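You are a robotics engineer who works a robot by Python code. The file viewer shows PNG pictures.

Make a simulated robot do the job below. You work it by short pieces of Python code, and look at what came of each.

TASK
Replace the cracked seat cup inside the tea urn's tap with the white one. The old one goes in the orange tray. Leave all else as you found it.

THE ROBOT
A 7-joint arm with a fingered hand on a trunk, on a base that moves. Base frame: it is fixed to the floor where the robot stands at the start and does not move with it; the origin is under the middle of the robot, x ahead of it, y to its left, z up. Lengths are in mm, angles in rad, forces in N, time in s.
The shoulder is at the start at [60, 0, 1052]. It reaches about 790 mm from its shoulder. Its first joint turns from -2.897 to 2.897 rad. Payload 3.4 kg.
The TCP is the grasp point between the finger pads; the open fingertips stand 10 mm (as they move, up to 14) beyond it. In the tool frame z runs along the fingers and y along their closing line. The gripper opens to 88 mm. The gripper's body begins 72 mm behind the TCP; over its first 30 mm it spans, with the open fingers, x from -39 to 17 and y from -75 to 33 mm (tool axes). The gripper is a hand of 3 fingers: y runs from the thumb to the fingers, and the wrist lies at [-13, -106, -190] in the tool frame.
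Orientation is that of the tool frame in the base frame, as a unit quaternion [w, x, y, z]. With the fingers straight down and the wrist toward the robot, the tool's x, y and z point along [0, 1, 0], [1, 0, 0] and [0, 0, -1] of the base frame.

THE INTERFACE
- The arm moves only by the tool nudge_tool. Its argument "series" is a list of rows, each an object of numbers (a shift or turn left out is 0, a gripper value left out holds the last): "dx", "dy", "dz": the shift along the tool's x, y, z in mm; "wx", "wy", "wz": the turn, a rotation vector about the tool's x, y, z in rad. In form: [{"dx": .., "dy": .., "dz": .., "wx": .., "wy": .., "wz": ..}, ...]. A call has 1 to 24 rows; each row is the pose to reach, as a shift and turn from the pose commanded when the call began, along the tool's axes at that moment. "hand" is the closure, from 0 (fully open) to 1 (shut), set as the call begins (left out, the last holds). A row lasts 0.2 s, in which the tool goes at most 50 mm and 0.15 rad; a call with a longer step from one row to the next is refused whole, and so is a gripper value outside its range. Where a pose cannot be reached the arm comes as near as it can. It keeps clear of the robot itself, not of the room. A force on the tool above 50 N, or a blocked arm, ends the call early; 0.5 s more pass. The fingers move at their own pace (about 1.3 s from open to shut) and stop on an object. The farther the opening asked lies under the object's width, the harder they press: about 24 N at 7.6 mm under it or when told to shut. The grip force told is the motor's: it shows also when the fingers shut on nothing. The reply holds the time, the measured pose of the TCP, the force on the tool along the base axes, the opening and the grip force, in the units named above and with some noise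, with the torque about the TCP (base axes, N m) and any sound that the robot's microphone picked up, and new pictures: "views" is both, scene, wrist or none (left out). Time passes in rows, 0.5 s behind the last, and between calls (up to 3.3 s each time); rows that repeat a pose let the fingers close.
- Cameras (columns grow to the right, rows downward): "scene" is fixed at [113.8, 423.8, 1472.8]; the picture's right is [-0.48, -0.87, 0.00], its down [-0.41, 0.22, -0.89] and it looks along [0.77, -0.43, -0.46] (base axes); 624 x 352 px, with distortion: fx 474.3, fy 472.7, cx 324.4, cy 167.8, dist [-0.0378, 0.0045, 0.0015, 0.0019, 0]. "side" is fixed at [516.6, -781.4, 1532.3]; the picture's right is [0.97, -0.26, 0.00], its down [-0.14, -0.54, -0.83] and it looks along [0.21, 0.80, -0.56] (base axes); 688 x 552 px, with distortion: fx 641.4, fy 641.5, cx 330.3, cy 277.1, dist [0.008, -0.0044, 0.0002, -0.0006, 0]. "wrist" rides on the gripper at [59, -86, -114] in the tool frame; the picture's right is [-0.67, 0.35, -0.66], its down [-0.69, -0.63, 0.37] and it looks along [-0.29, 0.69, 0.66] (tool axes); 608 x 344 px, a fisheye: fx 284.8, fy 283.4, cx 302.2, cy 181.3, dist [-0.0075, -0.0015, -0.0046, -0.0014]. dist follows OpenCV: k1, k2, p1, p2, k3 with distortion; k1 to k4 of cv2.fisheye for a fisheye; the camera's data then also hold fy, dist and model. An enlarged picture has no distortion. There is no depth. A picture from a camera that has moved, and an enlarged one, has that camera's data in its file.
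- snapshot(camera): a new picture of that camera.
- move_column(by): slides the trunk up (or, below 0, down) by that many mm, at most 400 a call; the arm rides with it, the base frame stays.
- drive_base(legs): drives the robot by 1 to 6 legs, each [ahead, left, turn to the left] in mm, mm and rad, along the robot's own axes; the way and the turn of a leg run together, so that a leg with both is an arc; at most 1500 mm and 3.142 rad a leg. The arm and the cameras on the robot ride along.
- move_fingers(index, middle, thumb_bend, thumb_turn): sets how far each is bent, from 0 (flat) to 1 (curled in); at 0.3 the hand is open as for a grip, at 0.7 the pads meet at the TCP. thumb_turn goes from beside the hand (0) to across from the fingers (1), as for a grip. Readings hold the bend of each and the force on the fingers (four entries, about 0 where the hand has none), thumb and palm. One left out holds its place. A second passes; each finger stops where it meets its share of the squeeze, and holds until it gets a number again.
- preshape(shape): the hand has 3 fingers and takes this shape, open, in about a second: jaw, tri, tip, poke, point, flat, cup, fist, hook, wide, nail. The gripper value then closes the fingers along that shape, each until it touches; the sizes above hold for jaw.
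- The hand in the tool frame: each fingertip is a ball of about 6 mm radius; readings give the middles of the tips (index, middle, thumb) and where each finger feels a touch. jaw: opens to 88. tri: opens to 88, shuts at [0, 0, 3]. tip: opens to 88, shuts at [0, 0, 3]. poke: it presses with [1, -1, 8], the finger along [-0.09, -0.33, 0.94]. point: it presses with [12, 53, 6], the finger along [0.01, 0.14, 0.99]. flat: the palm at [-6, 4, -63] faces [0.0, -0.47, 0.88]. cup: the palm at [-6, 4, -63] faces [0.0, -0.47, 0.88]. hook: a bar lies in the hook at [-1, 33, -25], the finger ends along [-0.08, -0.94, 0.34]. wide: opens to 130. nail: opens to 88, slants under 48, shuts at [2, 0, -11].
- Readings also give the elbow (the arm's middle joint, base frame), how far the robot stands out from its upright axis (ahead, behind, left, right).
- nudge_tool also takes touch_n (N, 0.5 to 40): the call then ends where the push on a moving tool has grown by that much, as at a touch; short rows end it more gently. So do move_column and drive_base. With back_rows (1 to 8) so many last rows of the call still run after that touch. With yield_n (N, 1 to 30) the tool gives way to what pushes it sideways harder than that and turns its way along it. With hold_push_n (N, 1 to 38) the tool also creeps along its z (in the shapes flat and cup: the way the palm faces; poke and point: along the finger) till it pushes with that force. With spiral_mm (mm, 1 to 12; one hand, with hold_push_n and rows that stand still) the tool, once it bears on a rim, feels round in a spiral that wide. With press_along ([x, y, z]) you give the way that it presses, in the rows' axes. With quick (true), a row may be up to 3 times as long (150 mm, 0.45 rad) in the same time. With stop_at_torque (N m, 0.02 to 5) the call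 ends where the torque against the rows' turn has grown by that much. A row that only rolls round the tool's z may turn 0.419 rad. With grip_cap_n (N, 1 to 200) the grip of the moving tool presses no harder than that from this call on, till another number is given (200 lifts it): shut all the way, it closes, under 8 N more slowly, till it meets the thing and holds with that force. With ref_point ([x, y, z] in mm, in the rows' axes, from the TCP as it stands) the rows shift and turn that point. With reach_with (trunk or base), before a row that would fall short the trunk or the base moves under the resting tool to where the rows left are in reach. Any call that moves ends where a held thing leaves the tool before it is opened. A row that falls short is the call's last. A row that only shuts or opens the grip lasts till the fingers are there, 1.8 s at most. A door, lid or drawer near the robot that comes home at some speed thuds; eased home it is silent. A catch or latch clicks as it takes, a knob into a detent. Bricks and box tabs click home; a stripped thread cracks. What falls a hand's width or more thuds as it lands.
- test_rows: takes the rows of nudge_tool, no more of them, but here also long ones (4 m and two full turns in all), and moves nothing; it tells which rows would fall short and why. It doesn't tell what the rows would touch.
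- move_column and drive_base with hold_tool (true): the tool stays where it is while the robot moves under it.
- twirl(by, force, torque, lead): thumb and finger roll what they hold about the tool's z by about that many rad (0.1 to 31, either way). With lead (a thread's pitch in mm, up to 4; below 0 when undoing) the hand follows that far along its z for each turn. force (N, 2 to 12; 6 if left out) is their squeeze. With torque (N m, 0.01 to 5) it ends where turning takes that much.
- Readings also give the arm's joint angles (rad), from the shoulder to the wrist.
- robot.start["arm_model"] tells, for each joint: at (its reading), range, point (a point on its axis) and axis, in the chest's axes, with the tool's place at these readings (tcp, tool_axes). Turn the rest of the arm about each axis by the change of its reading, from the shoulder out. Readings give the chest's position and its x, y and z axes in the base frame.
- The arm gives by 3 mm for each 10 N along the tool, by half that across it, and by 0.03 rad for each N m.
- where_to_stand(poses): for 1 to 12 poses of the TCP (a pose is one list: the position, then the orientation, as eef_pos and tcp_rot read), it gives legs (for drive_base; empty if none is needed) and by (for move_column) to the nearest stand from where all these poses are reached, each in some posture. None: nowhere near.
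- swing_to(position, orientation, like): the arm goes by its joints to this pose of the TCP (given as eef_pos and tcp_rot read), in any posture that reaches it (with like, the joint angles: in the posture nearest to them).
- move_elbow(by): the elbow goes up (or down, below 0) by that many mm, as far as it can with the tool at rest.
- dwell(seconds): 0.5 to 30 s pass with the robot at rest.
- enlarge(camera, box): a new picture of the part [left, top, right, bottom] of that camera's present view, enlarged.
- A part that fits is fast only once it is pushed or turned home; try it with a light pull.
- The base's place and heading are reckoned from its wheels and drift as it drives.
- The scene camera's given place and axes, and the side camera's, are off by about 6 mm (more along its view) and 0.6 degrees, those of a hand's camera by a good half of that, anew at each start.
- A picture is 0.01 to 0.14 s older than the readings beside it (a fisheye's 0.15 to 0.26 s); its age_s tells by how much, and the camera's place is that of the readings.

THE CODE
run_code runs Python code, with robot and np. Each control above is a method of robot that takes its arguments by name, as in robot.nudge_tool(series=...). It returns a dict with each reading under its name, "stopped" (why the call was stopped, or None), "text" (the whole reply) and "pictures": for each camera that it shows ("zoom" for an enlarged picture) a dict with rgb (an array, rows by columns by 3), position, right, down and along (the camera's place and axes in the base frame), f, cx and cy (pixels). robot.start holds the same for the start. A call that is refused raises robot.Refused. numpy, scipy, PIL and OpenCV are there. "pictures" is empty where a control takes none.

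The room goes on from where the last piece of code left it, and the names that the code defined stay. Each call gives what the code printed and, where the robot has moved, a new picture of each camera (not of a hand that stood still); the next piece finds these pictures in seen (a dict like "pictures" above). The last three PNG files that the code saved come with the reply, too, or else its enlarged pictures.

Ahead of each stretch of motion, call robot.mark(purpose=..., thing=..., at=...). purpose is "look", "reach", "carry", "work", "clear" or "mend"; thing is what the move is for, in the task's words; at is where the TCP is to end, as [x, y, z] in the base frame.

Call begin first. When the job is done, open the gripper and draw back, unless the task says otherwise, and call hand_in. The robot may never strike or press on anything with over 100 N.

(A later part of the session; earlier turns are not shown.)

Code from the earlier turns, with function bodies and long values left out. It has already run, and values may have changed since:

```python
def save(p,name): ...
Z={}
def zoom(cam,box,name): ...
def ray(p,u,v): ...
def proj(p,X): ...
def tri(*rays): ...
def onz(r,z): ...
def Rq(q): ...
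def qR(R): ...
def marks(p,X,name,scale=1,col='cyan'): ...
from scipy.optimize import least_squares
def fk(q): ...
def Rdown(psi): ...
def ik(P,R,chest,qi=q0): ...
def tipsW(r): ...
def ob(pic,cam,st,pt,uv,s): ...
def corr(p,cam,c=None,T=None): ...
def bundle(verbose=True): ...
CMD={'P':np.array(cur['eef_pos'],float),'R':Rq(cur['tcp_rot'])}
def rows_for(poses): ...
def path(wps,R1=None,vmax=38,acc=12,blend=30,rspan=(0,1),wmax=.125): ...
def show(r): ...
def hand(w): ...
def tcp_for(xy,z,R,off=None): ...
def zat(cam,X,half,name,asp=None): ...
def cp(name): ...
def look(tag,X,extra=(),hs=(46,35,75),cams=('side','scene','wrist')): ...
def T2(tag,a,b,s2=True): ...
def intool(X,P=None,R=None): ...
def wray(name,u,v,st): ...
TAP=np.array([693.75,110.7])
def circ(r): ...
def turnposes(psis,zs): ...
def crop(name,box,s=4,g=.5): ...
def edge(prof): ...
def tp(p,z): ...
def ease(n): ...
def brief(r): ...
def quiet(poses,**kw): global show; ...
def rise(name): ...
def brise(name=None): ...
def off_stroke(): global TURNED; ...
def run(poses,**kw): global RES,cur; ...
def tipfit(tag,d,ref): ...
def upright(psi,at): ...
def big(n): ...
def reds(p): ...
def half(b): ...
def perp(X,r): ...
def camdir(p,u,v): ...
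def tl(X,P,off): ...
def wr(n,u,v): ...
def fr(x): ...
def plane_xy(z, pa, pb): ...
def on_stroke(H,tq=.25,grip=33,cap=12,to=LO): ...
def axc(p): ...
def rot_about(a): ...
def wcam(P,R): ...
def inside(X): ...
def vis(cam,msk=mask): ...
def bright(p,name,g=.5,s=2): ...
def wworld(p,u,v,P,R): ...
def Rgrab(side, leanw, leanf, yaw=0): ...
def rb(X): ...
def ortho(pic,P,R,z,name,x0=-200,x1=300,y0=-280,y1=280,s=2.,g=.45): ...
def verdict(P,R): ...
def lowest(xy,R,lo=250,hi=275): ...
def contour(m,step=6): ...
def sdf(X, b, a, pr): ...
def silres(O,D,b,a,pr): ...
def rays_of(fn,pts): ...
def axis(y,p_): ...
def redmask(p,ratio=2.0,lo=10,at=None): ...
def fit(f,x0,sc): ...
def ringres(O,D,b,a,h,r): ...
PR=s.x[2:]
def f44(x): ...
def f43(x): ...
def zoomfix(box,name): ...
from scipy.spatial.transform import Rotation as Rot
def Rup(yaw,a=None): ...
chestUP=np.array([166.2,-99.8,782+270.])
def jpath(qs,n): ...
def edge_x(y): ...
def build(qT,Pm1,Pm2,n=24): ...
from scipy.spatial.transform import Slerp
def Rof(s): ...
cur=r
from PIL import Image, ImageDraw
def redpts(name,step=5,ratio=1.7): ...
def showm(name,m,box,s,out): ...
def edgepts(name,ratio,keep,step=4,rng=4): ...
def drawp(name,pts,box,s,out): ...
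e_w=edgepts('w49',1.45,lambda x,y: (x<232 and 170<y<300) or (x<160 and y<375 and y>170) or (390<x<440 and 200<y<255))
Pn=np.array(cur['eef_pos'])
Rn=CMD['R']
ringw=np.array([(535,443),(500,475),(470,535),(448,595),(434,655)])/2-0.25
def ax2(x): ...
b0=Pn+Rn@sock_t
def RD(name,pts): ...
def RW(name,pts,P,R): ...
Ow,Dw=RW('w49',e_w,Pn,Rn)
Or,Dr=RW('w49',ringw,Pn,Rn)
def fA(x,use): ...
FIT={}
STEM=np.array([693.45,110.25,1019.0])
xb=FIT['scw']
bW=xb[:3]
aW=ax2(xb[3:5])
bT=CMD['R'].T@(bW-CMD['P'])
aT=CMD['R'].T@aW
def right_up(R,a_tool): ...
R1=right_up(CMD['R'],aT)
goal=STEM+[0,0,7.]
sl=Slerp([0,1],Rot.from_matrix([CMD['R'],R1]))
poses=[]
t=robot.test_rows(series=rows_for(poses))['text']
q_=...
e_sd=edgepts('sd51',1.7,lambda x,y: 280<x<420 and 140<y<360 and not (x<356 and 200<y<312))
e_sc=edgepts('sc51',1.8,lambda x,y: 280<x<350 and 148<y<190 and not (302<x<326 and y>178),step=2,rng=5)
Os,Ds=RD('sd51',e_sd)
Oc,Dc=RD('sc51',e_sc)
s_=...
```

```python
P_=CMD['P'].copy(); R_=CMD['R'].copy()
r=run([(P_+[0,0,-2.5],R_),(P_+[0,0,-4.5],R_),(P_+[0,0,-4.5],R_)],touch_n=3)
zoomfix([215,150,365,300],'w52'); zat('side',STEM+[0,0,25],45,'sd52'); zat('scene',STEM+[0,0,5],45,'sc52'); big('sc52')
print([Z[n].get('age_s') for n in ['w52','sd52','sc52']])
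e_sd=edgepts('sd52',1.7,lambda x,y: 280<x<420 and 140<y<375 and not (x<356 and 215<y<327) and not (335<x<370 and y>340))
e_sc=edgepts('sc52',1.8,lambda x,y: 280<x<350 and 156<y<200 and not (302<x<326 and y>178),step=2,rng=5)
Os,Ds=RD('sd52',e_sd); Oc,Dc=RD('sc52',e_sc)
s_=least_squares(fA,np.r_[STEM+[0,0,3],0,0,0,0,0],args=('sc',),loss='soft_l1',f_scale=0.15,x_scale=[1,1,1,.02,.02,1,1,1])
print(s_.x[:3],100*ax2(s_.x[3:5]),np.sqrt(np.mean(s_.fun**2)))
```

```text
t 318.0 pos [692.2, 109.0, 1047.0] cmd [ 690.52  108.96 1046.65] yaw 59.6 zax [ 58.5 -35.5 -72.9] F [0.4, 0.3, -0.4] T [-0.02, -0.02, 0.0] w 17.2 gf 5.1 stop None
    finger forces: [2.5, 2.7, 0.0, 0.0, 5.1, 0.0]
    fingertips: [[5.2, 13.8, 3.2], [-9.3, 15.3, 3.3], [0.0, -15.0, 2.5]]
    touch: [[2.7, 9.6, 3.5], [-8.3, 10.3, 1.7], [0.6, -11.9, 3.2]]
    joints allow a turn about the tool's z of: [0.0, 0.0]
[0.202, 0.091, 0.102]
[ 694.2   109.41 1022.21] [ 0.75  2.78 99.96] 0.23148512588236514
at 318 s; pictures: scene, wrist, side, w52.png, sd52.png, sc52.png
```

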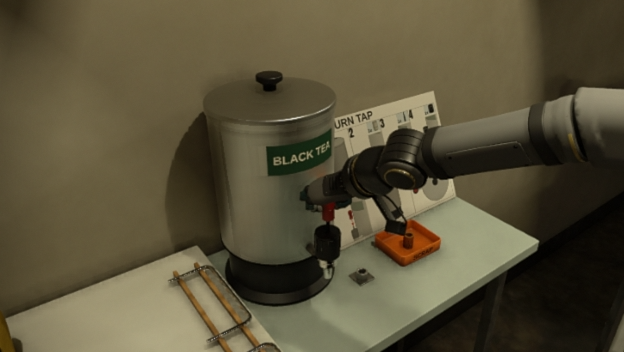

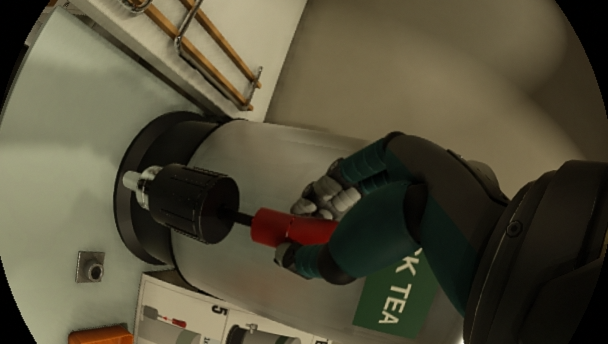

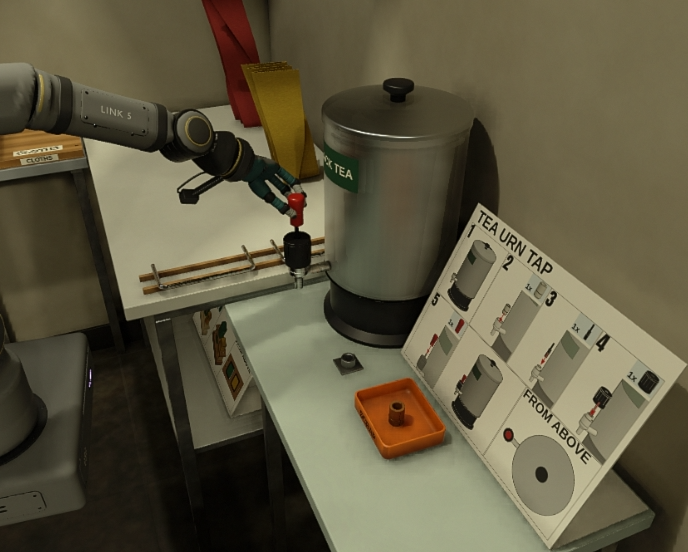

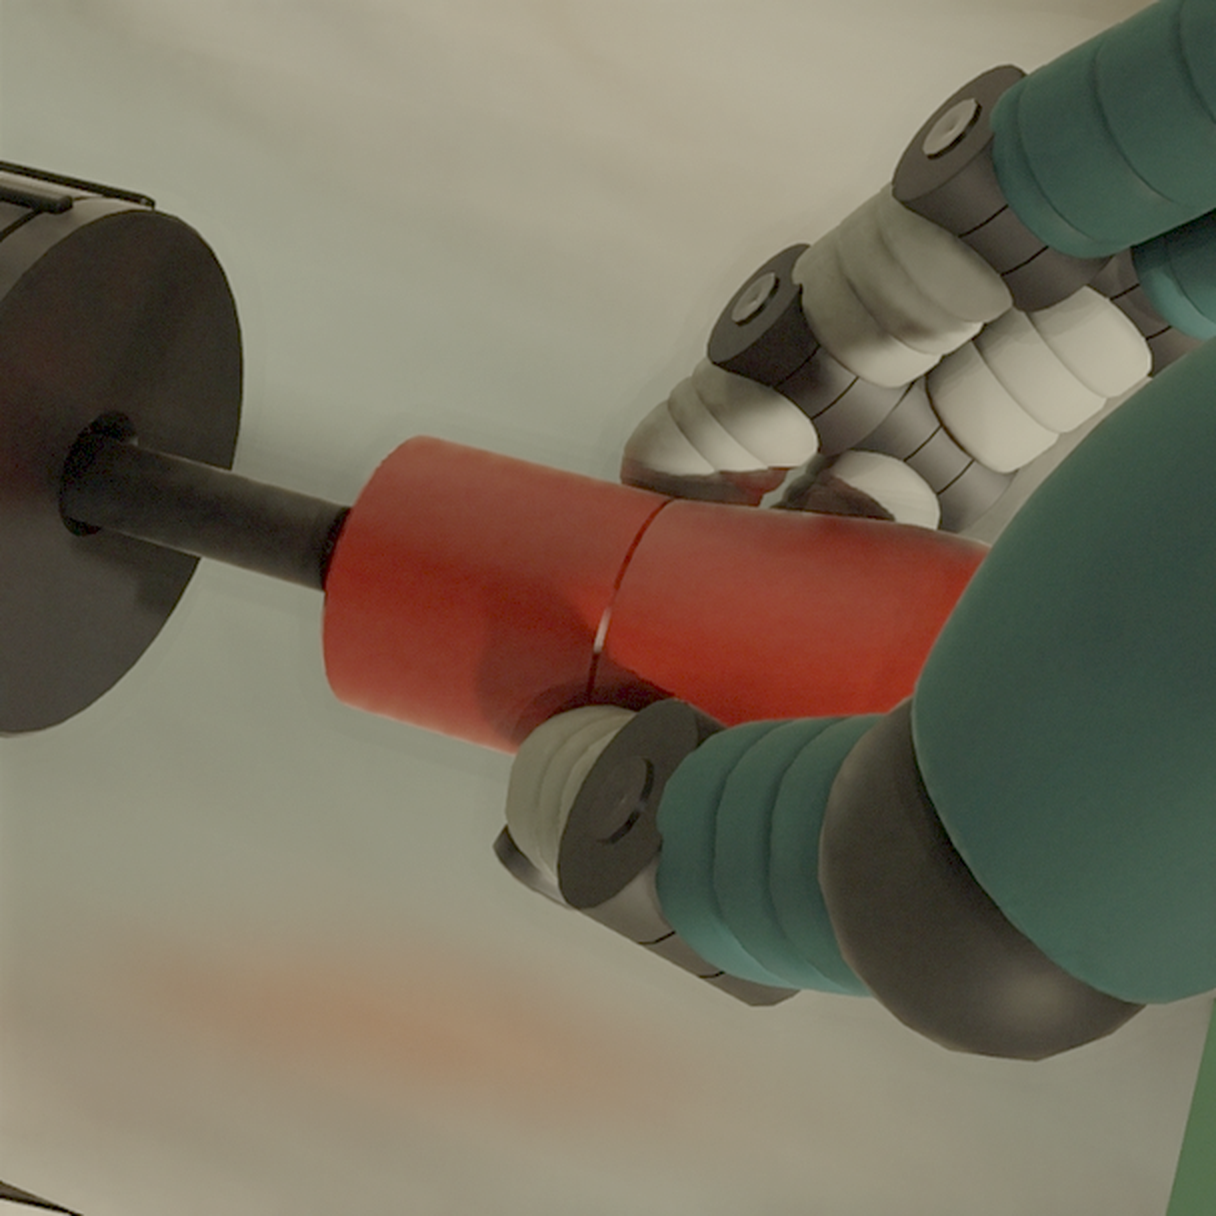

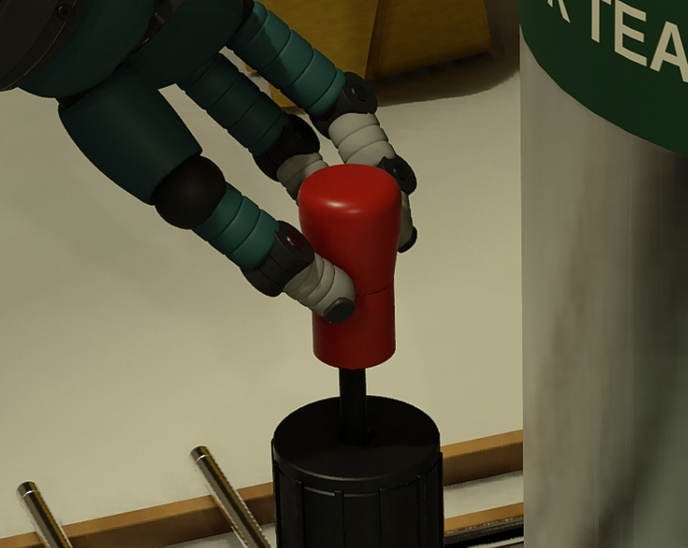

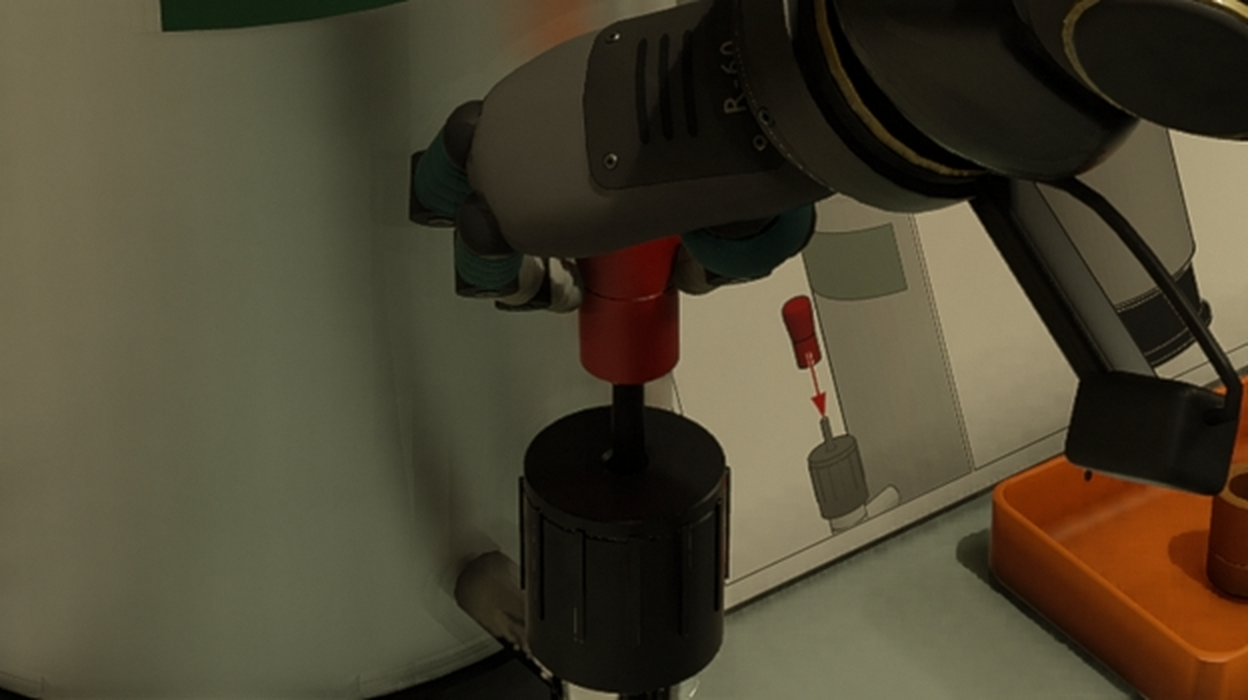

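```python
bW=s_.x[:3].copy(); bT=CMD['R'].T@(bW-CMD['P'])
R2=Rot.from_rotvec(np.radians([1.3,-0.3,0])).as_matrix()@CMD['R']
xy=np.array([693.5,110.2])
zs=[1021.4,1020.4,1018.8,1016.5,1013,1009,1005,1002,999.5,998]
poses=[(np.r_[xy+(TAP-xy)*np.clip((1018-z_)/20,0,1)*0.7,z_]-R2@bT,R2) for z_ in zs]
r=run(poses,touch_n=3)
print(r['text'])
zoomfix([215,150,365,300],'w53'); zat('side',STEM+[0,0,10],45,'sd53'); zat('scene',STEM+[0,0,5],45,'sc53'); big('sc53')
```

```text
t 320.3 pos [691.4, 110.1, 1024.2] cmd [ 689.87  109.54 1022.4 ] yaw 59.1 zax [ 58.3 -34.3 -73.6] F [-0.5, 0.6, 1.2] T [-0.01, 0.01, -0.03] w 17.2 gf 5.0 stop None
    finger forces: [2.4, 2.5, 0.0, 0.0, 5.1, 0.0]
    fingertips: [[5.2, 13.8, 3.2], [-9.3, 15.3, 3.3], [0.0, -15.0, 2.5]]
    touch: [[2.6, 8.8, 3.7], [-7.3, 10.7, 1.8], [-1.1, -10.7, 3.5]]
    joints allow a turn about the tool's z of: [3.665, 0.0]
time: 320.3
eef_pos: [691.4, 110.1, 1024.2]
tcp_rot: [0.351, 0.249, 0.898, -0.094]
contact_force: [-0.5, 0.6, 1.2]
wrist_torque: [-0.01, 0.01, -0.03]
grip_width: 17.2
gripper_force: 5.0
shape: wide
bend: [0.63, 0.62, 0.62, 1.0]
finger forces: [2.4, 2.5, 0.0, 0.0, 5.1, 0.0]
fingertips: [[5.2, 13.8, 3.2], [-9.3, 15.3, 3.3], [0.0, -15.0, 2.5]]
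touch: [[2.6, 8.8, 3.7], [-7.3, 10.7, 1.8], [-1.1, -10.7, 3.5]]
joint angles: [1.827, -0.215, 2.285, 1.97, -0.368, 0.108, -0.389]
elbow: [273.2, -30.6, 1298.8]
joints allow a turn about the tool's z of: [3.665, 0.0]
trunk travel left (down, up): [-525.0, 65.0]
robot x, y, heading: [166.1, -99.6, 0.009]
stands out: [552.0, 260.0, 267.0, 260.0]
chest position: [165.7, -99.0, 1052.0]
chest axes: [[1.0, 0.0014, 0.0005], [-0.0014, 1.0, -0.0009], [-0.0005, 0.0009, 1.0]]
at 320 s; pictures: scene, wrist, side, w53.png, sd53.png, sc53.png
```

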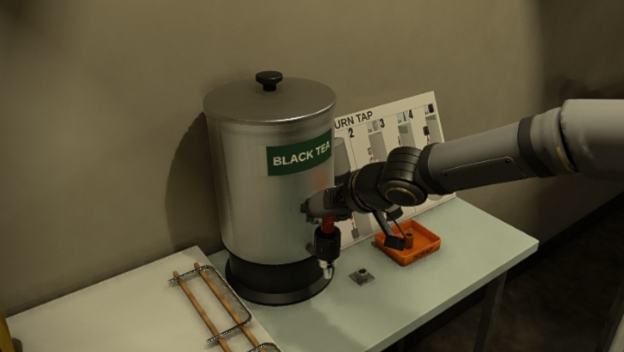

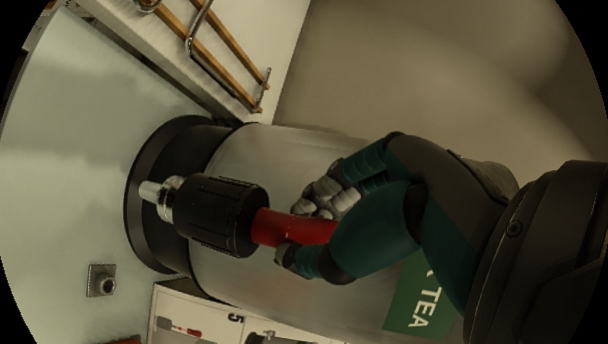

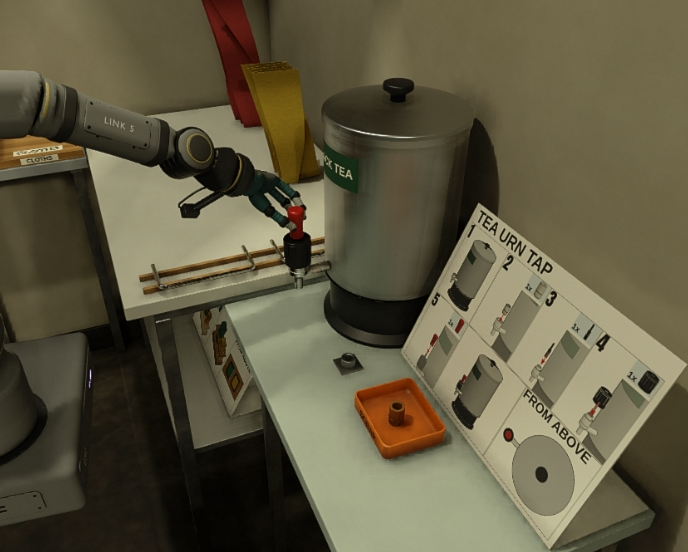

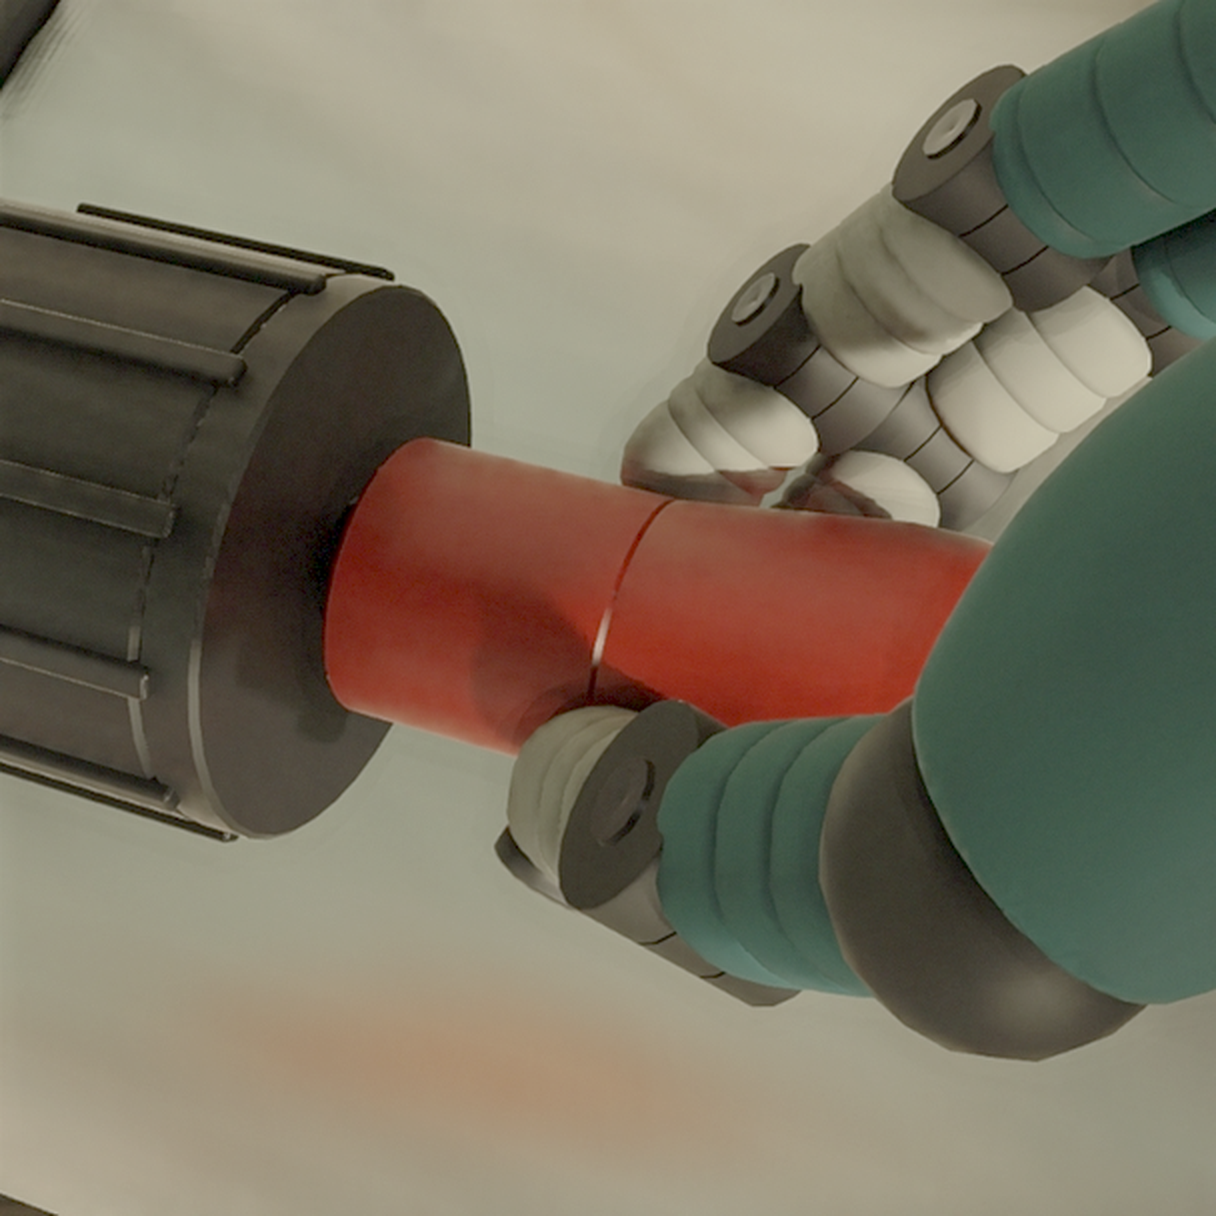

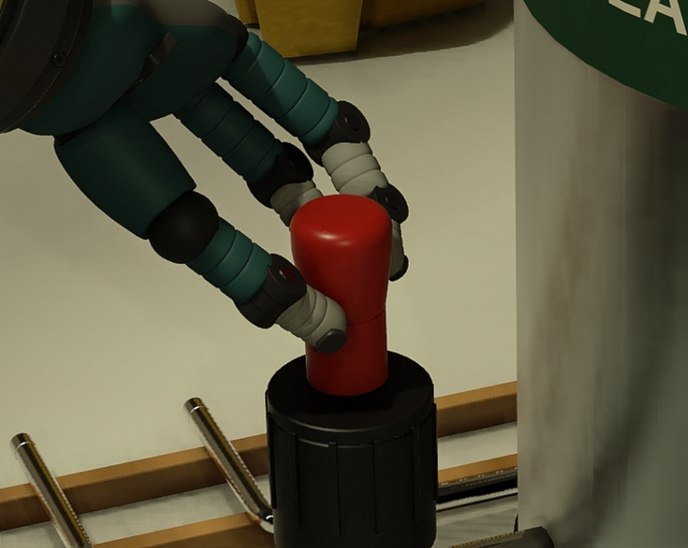

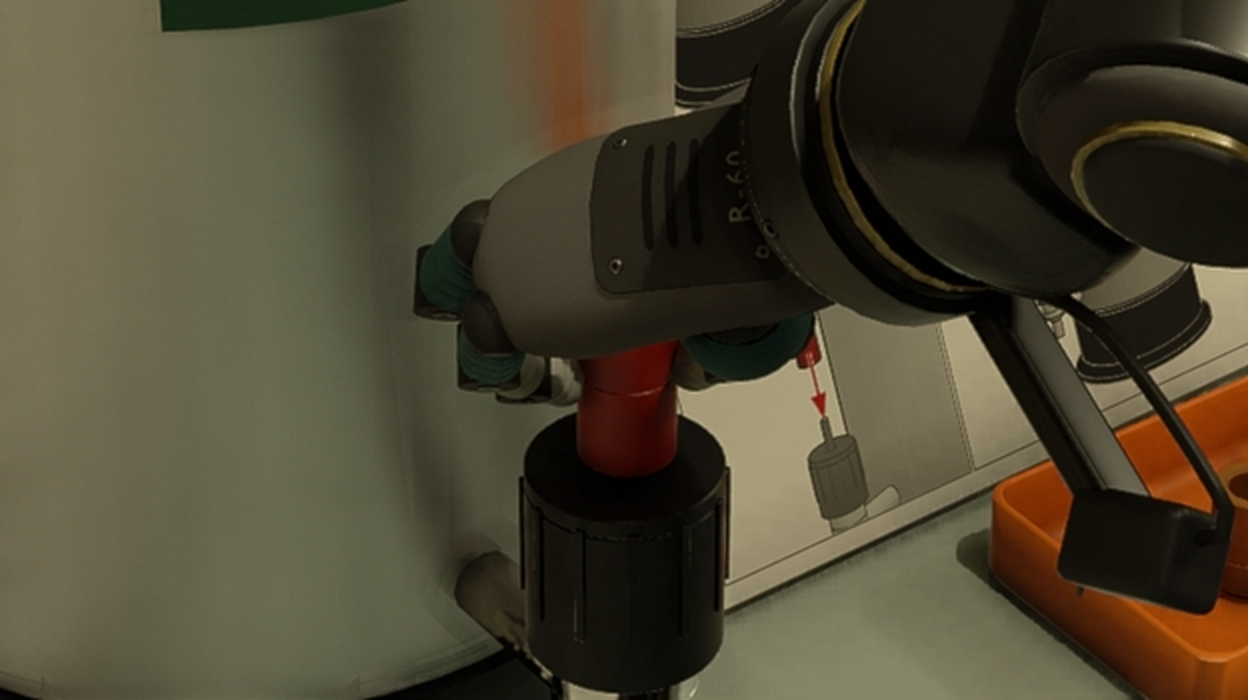

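```python
def hfit(sd,ksd,sc=None,ksc=None,fixxy=False):
    global Os,Ds,Oc,Dc
    e1=edgepts(sd,1.7,ksd); Os,Ds=RD(sd,e1); use='s'
    if sc:
        e2=edgepts(sc,1.8,ksc,step=2,rng=5); Oc,Dc=RD(sc,e2); use='sc'
    if fixxy:
        f=lambda x: silres(Os,Ds,np.array([x[0],TAP[1],x[1]]),ax2([x[2],0]),PR)
        s=least_squares(f,[693.7,999,0],loss='soft_l1',f_scale=0.15,x_scale=[1,1,.02]); return s.x,np.sqrt(np.mean(s.fun**2))
    s=least_squares(fA,np.r_[TAP,999,0,0,0,0,0],args=(use,),loss='soft_l1',f_scale=0.15,x_scale=[1,1,1,.02,.02,1,1,1])
    return s.x[:3],100*ax2(s.x[3:5]),np.sqrt(np.mean(s.fun**2))
k53=lambda x,y: 280<x<420 and 180<y<400 and not (x<350 and 245<y<358)
print(hfit('sd53',k53,'sc53',lambda x,y: 280<x<350 and 204<y<245))
print(hfit('sd53',k53,fixxy=True))
for n in ['sd_tap','sc_tap']:
    print(n,Z[n]['rgb'].shape,Z[n]['position'],Z[n]['f'])
print(Z['sd53']['position'],Z['sc53']['position'])
print('orig',hfit('sd_tap',lambda x,y: 250<x<450,fixxy=True))
save(Z['sd_tap'],'a.png')
zoom('side',[247,198,347,298],'sd53b')
```

```text
(array([693.48, 110.56, 998.57]), array([-0.26,  2.16, 99.98]), np.float64(0.31858861179709347))
(array([693.63, 998.84,  -0.01]), np.float64(0.2828299632601621))
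sd_tap (548, 688, 3) [ 516.6 -781.4 1532.3] 3514.2
sc_tap (350, 624, 3) [ 113.8  423.8 1472.8] 1650.4
[ 516.6 -781.4 1532.3] [ 113.8  423.8 1472.8]
Traceback (most recent call last):
  File "code110", line 17, in <module>
    print('orig',hfit('sd_tap',lambda x,y: 250<x<450,fixxy=True))
                 ~~~~^^^^^^^^^^^^^^^^^^^^^^^^^^^^^^^^^^^^^^^^^^^
  File "code110", line 3, in hfit
    e1=edgepts(sd,1.7,ksd); Os,Ds=RD(sd,e1); use='s'
                                  ~~^^^^^^^
  File "code105", line 2, in RD
    rr=[ray(cp(name),u,v) for u,v in pts]; return np.array([r_[0] for r_ in rr]),np.array([r_[1] for r_ in rr])
            ~~^^^^^^
  File "code12", line 67, in cp
    def cp(name): return corr(Z[name],Z[name]['cam'])
                                      ~~~~~~~^^^^^^^
KeyError: 'cam'
at 320 s; pictures: none, as the robot has not moved
```

```python
Z['sd_tap']['cam']='side'; Z['sc_tap']['cam']='scene'
print('orig',hfit('sd_tap',lambda x,y: 250<x<450,fixxy=True))
print('orig',hfit('sd_tap',lambda x,y: 250<x<450,'sc_tap',lambda x,y: 270<x<360))
zoom('side',[247,198,347,298],'sd53b')
A=Z['sd_tap']['rgb'][40:340,240:460]; B=Z['sd53b']['rgb'][40:340,240:460]
Image.fromarray((255*(np.hstack([A,B])/255.)**0.6).astype(np.uint8)).resize((440*3,300*3),Image.BICUBIC).save('a.png')
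```

```text
orig (array([693.84, 998.01,   0.  ]), np.float64(0.301319002745794))
orig (array([693.82, 111.01, 997.7 ]), array([ -0.22,   0.02, 100.  ]), np.float64(0.3641534620836762))
at 320 s; pictures: sd53b.png, a.png
```

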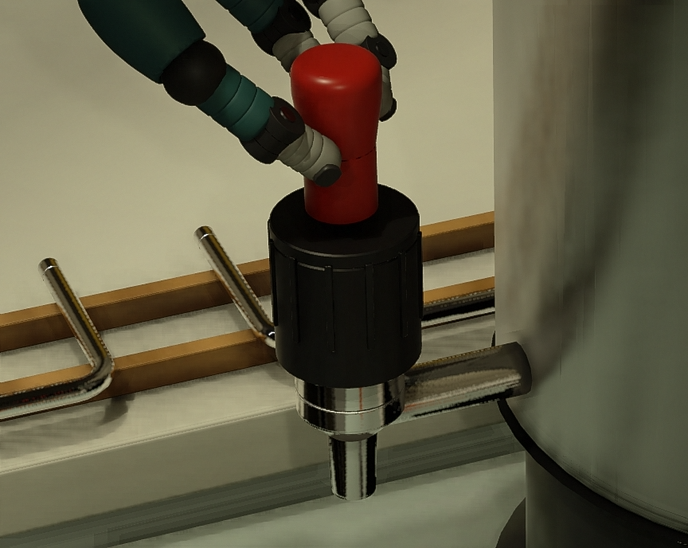

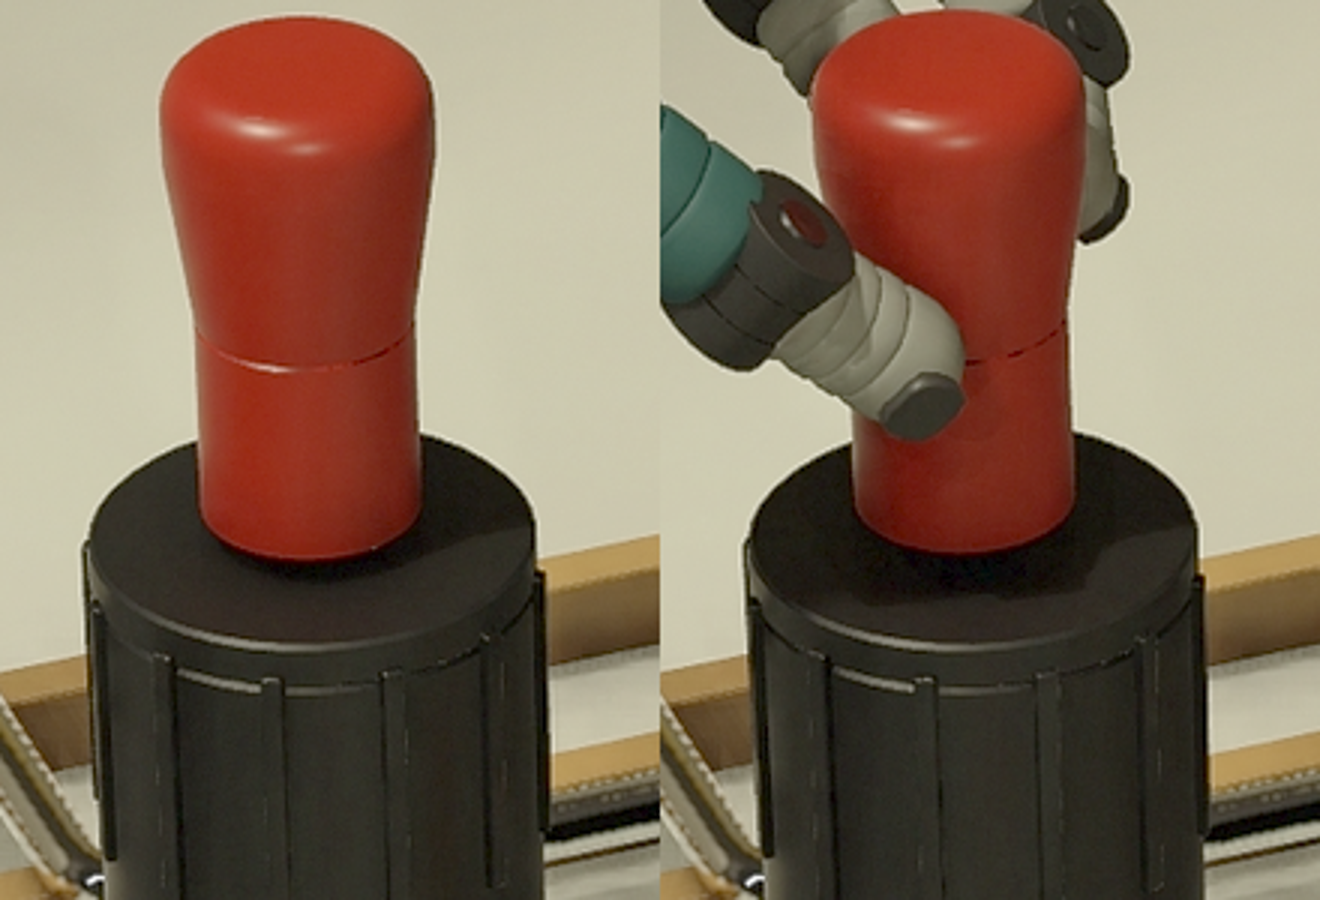

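```python
robot.mark(purpose='work',thing='red tap handle',at=[690,110,1019])
P_=CMD['P'].copy(); R_=CMD['R'].copy(); Ppre=P_.copy()
r=run([(P_,R_)]*2,hand=1-4/129,grip_cap_n=18)
print(r['text'].split('\n')[0], [l for l in r['text'].split('\n') if 'sound' in l or 'micro' in l])
if r['stopped'] is None and r['grip_width']>13:
    r=run([(P_+[0,0,-d],R_) for d in [1,2,3,4,5,6,7]],touch_n=14)
    print(r['text'])
zoomfix([215,150,365,300],'w54'); zoom('side',[247,198,347,298],'sd54')
print(hfit('sd54',lambda x,y: 280<x<420 and 30<y<240 and not (x<348 and 85<y<205),fixxy=True))
```

```text
t 320.9 pos [690.9, 111.1, 1024.0] cmd [ 689.87  109.54 1022.4 ] yaw 59.1 zax [ 58.2 -34.3 -73.7] F [0.3, -0.3, 1.8] T [-0.02, -0.01, 0.01] w 18.2 gf 13.0 stop None
    mean force: [-0.1, 0.19, 1.82]
    finger forces: [7.5, 4.2, 0.0, 0.1, 12.0, 0.1]
    fingertips: [[4.5, 13.2, 2.1], [-9.0, 14.7, 2.7], [-1.3, -15.2, 1.8]]
    touch: [[3.6, 10.3, 3.2], [-9.4, 9.5, 2.2], [-2.2, -12.5, 2.3]]
    joints allow a turn about the tool's z of: [3.665, 0.0]
time: 320.9 []
t 322.6 pos [690.3, 110.4, 1020.8] cmd [ 689.87  109.54 1015.4 ] yaw 59.2 zax [ 58.6 -34.1 -73.5] F [-0.3, 0.5, 9.5] T [-0.01, -0.03, -0.01] w 16.5 gf 18.2 stop None
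    finger forces: [10.2, 6.1, 0.0, 0.0, 17.2, 0.1]
    fingertips: [[4.5, 13.2, 2.1], [-9.6, 14.1, 2.8], [-1.5, -14.4, 2.0]]
    touch: [[4.0, 10.4, 2.9], [-9.8, 10.8, 2.2], [-2.2, -10.9, 2.1]]
    joints allow a turn about the tool's z of: [1.222, 0.0]
    heard: snap
time: 322.6
eef_pos: [690.3, 110.4, 1020.8]
tcp_rot: [0.352, 0.249, 0.897, -0.092]
contact_force: [-0.3, 0.5, 9.5]
wrist_torque: [-0.01, -0.03, -0.01]
grip_width: 16.5
gripper_force: 18.2
shape: wide
bend: [0.65, 0.63, 0.62, 1.0]
finger forces: [10.2, 6.1, 0.0, 0.0, 17.2, 0.1]
fingertips: [[4.5, 13.2, 2.1], [-9.6, 14.1, 2.8], [-1.5, -14.4, 2.0]]
touch: [[4.0, 10.4, 2.9], [-9.8, 10.8, 2.2], [-2.2, -10.9, 2.1]]
joint angles: [1.822, -0.227, 2.278, 1.979, -0.365, 0.087, -0.384]
elbow: [273.9, -29.8, 1300.2]
joints allow a turn about the tool's z of: [1.222, 0.0]
trunk travel left (down, up): [-525.0, 65.0]
robot x, y, heading: [166.1, -99.6, 0.009]
stands out: [552.0, 260.0, 267.0, 260.0]
chest position: [165.3, -99.9, 1052.6]
chest axes: [[1.0, 0.0014, 0.0011], [-0.0014, 1.0, -0.0006], [-0.0011, 0.0006, 1.0]]
heard: snap
Traceback (most recent call last):
  File "code112", line 9, in <module>
    print(hfit('sd54',lambda x,y: 280<x<420 and 30<y<240 and not (x<348 and 85<y<205),fixxy=True))
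          ~~~~^^^^^^^^^^^^^^^^^^^^^^^^^^^^^^^^^^^^^^^^^^^^^^^^^^^^^^^^^^^^^^^^^^^^^^^^^^^^^^^^^^^
  File "code110", line 3, in hfit
    e1=edgepts(sd,1.7,ksd); Os,Ds=RD(sd,e1); use='s'
                                  ~~^^^^^^^
  File "code105", line 2, in RD
    rr=[ray(cp(name),u,v) for u,v in pts]; return np.array([r_[0] for r_ in rr]),np.array([r_[1] for r_ in rr])
            ~~^^^^^^
  File "code12", line 67, in cp
    def cp(name): return corr(Z[name],Z[name]['cam'])
                                      ~~~~~~~^^^^^^^
KeyError: 'cam'
at 323 s; pictures: scene, wrist, side, w54.png, sd54.png
```

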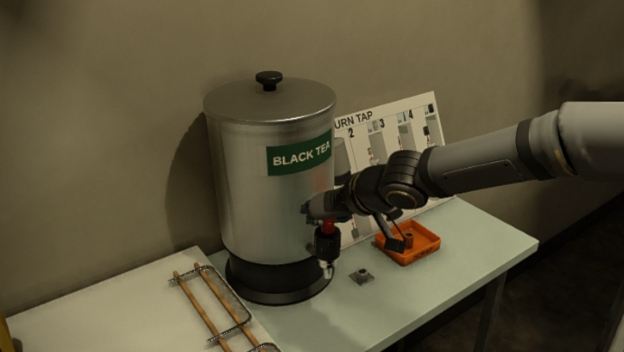

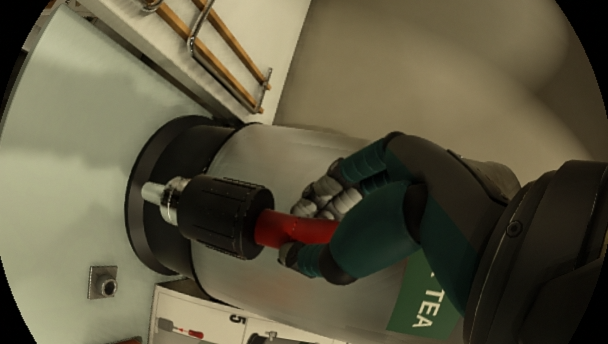

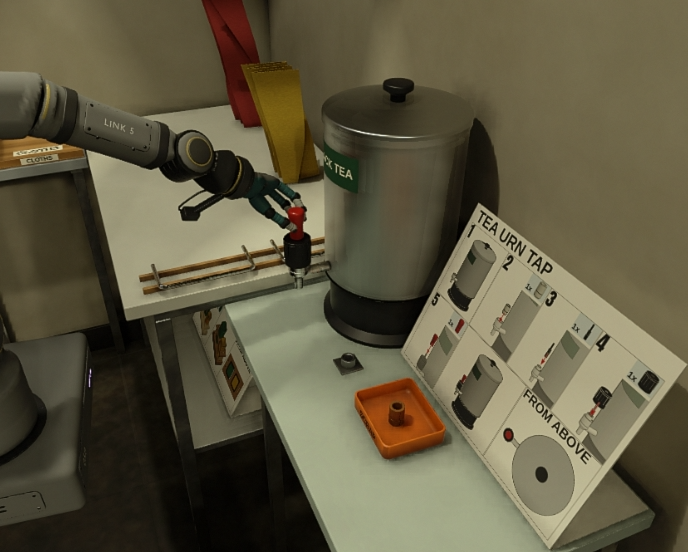

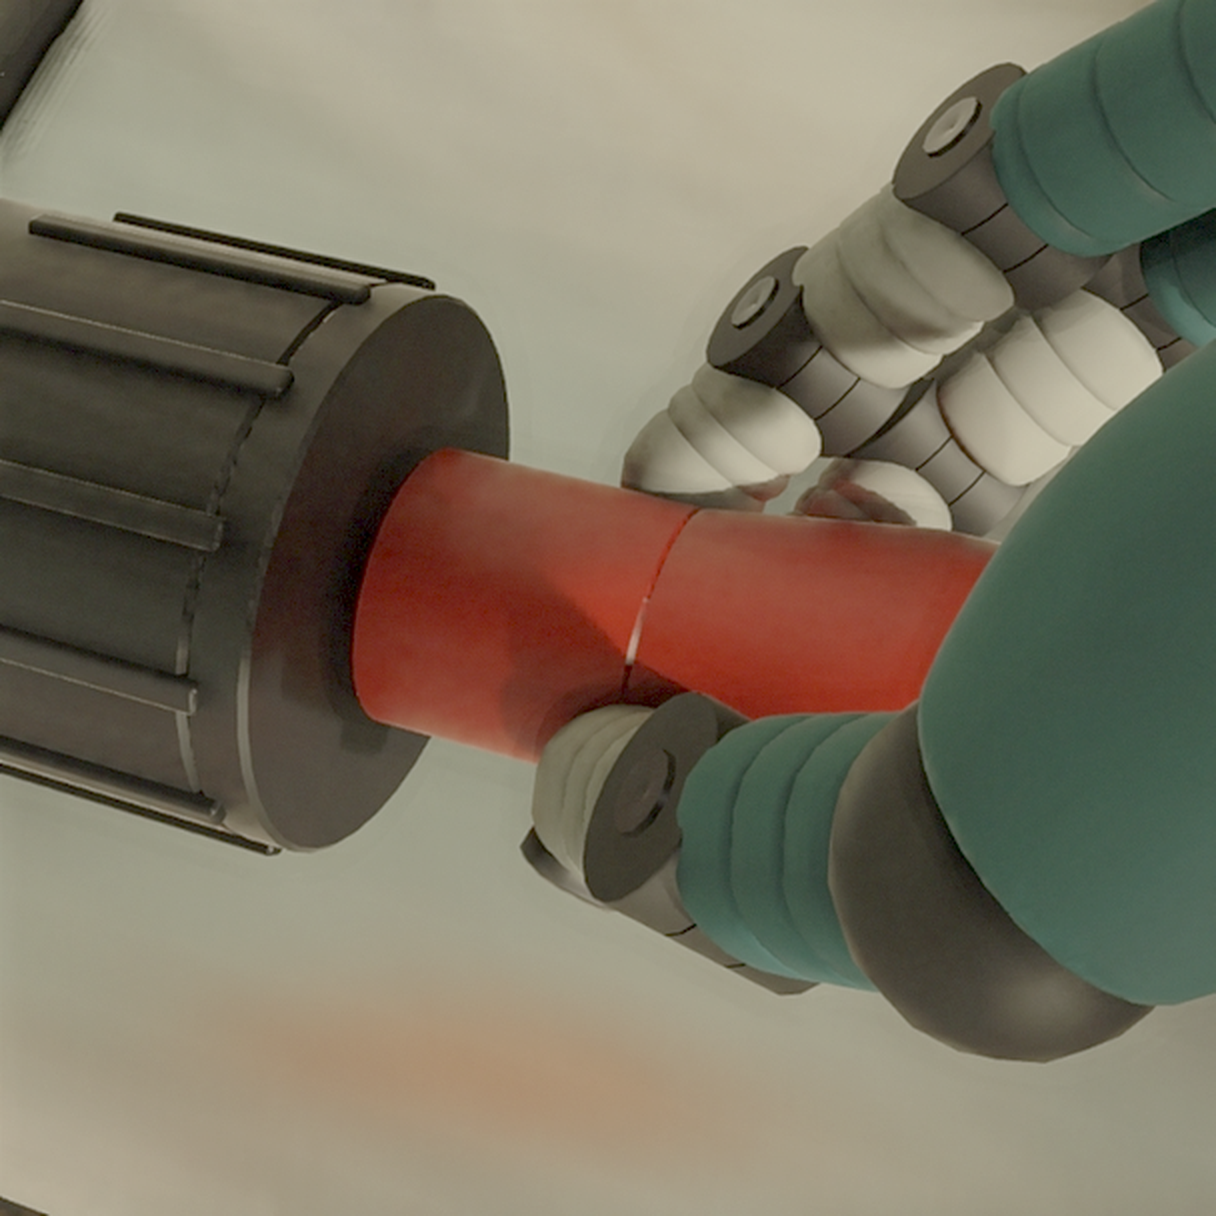

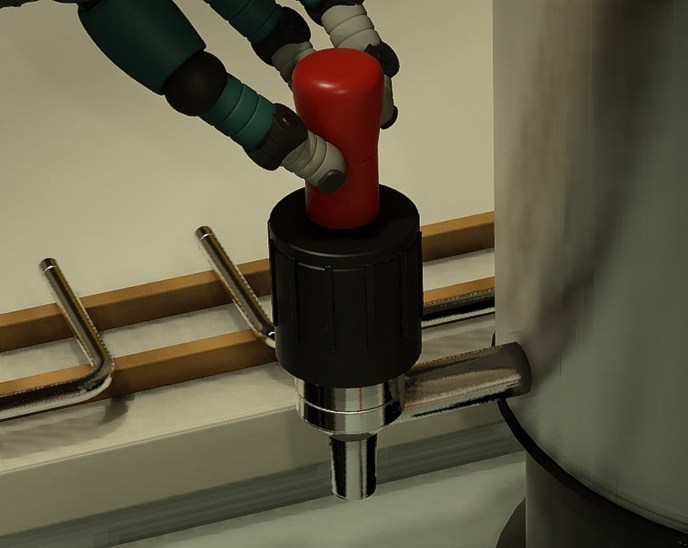

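```python
Z['sd54']['cam']='side'
k54=lambda x,y: 280<x<420 and 30<y<240 and not (x<350 and 85<y<208)
print('pressed',hfit('sd54',k54,fixxy=True))
robot.mark(purpose='work',thing='red tap handle (light pull to check the fit)',at=[690,110,1025])
R_=CMD['R'].copy()
r=run([(Ppre+[0,0,d],R_) for d in [-4.5,-2,0.2,2,3.3,3.3,3.3,3.3]])
zoom('side',[247,198,347,298],'sd55'); Z['sd55']['cam']='side'
print('pulled',hfit('sd55',k54,fixxy=True))
```

```text
pressed (array([694.01, 997.3 ,  -0.  ]), np.float64(0.2985054813194997))
t 324.3 pos [690.9, 110.6, 1023.5] cmd [ 689.87  109.54 1025.7 ] yaw 59.1 zax [ 58.1 -34.6 -73.6] F [1.2, -1.7, -6.1] T [-0.04, 0.01, 0.0] w 15.8 gf 18.2 stop None
    mean force: [0.22, -0.74, -5.57]
    finger forces: [9.6, 5.1, 0.0, 0.0, 15.3, 0.0]
    fingertips: [[4.2, 12.9, 3.3], [-9.6, 14.1, 2.8], [1.9, -14.5, 2.5]]
    touch: [[3.9, 9.2, 2.7], [-8.9, 11.3, 2.1], [1.3, -11.1, 2.5]]
    joints allow a turn about the tool's z of: [3.665, 0.0]
pulled (array([693.56, 998.73,  -0.02]), np.float64(0.22714653107894153))
at 324 s; pictures: scene, wrist, side, sd55.png
```

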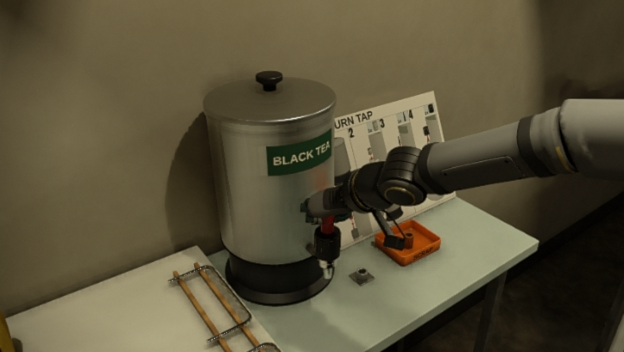

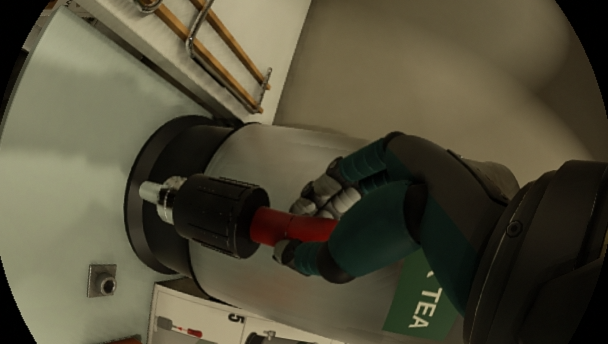

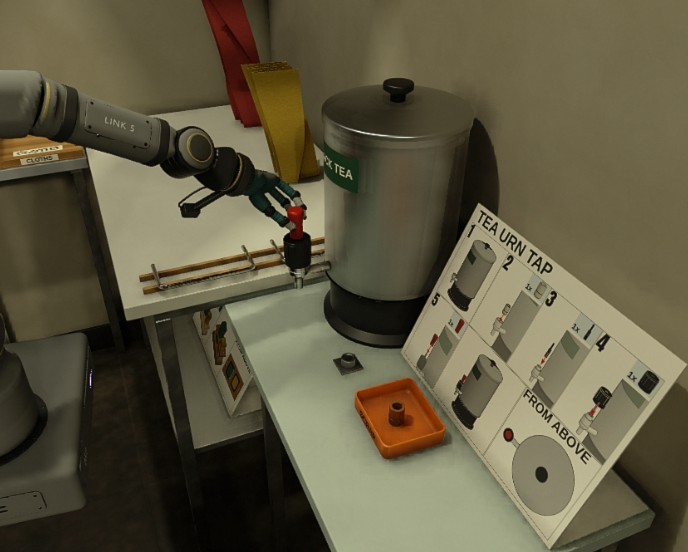

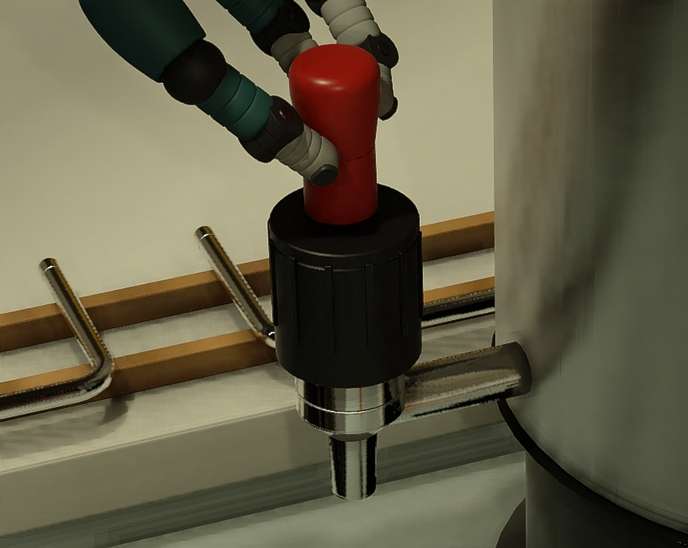

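```python
robot.mark(purpose='clear',thing='red tap handle',at=[560,60,1110])
R_=CMD['R'].copy(); Pn_=Ppre+[0,0,-0.8]
r=run([(Pn_,R_)]*3,hand=1-52/129,grip_cap_n=200)
if r['grip_width']>40 and r['stopped'] is None:
    wp=[Pn_-R_[:,2]*55,np.array([610,115,1095.]),np.array([560,60,1110.])]
    poses=path(wp,R_)
    t=robot.test_rows(series=rows_for(poses))['text']; print(len(poses),t)
    if t.startswith('every row'):
        r=run(poses,hand=1-70/129)
        zoom('side',[247,198,347,298],'sd56'); Z['sd56']['cam']='side'
        zoom('scene',[278,195,378,295],'sc56'); Z['sc56']['cam']='scene'
        print('now ',hfit('sd56',lambda x,y: 250<x<450,fixxy=True))
        A=Z['sd_tap']['rgb'][30:510,220:560]; B=Z['sd56']['rgb'][30:510,220:560]
        Image.fromarray((255*(np.hstack([A,B])/255.)**0.6).astype(np.uint8)).resize((680*2,480*2),Image.BICUBIC).save('a.png')
```

```text
t 325.5 pos [691.1, 111.8, 1021.9] cmd [ 689.87  109.54 1021.6 ] yaw 59.0 zax [ 58.1 -34.4 -73.7] F [0.4, 0.0, -0.4] T [0.01, -0.04, -0.01] w 42.2 gf 0.1 stop None
    mean force: [-0.13, -0.15, -0.25]
    finger forces: [0.1, 0.0, 0.0, 0.0, 0.1, 0.0]
    fingertips: [[5.3, 29.5, 3.4], [-10.0, 29.0, 3.2], [0.0, -30.4, 3.3]]
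    joints allow a turn about the tool's z of: [3.665, 0.0]
8 every row is in reach
fingertips at the last pose, as now bent (base frame): [[574.0, 89.0, 1104.0], [584.0, 83.0, 1114.0], [545.0, 33.0, 1107.0]]
t 328.1 pos [559.0, 62.0, 1110.3] cmd [ 560.   60. 1110.] yaw 59.4 zax [ 58.7 -33.9 -73.5] F [-0.2, -0.2, 0.2] T [0.01, 0.0, 0.01] w 70.9 gf 0.0 stop None
    finger forces: [0.0, 0.0, 0.1, 0.0, 0.0, 0.0]
    fingertips: [[5.7, 41.2, 3.2], [-8.9, 41.0, 2.7], [0.0, -41.6, 3.5]]
    joints allow a turn about the tool's z of: [0.175, -3.142]
now  (array([693.72, 998.26,  -0.  ]), np.float64(0.28726697902877624))
at 328 s; pictures: scene, wrist, side, sd56.png, sc56.png, a.png
```

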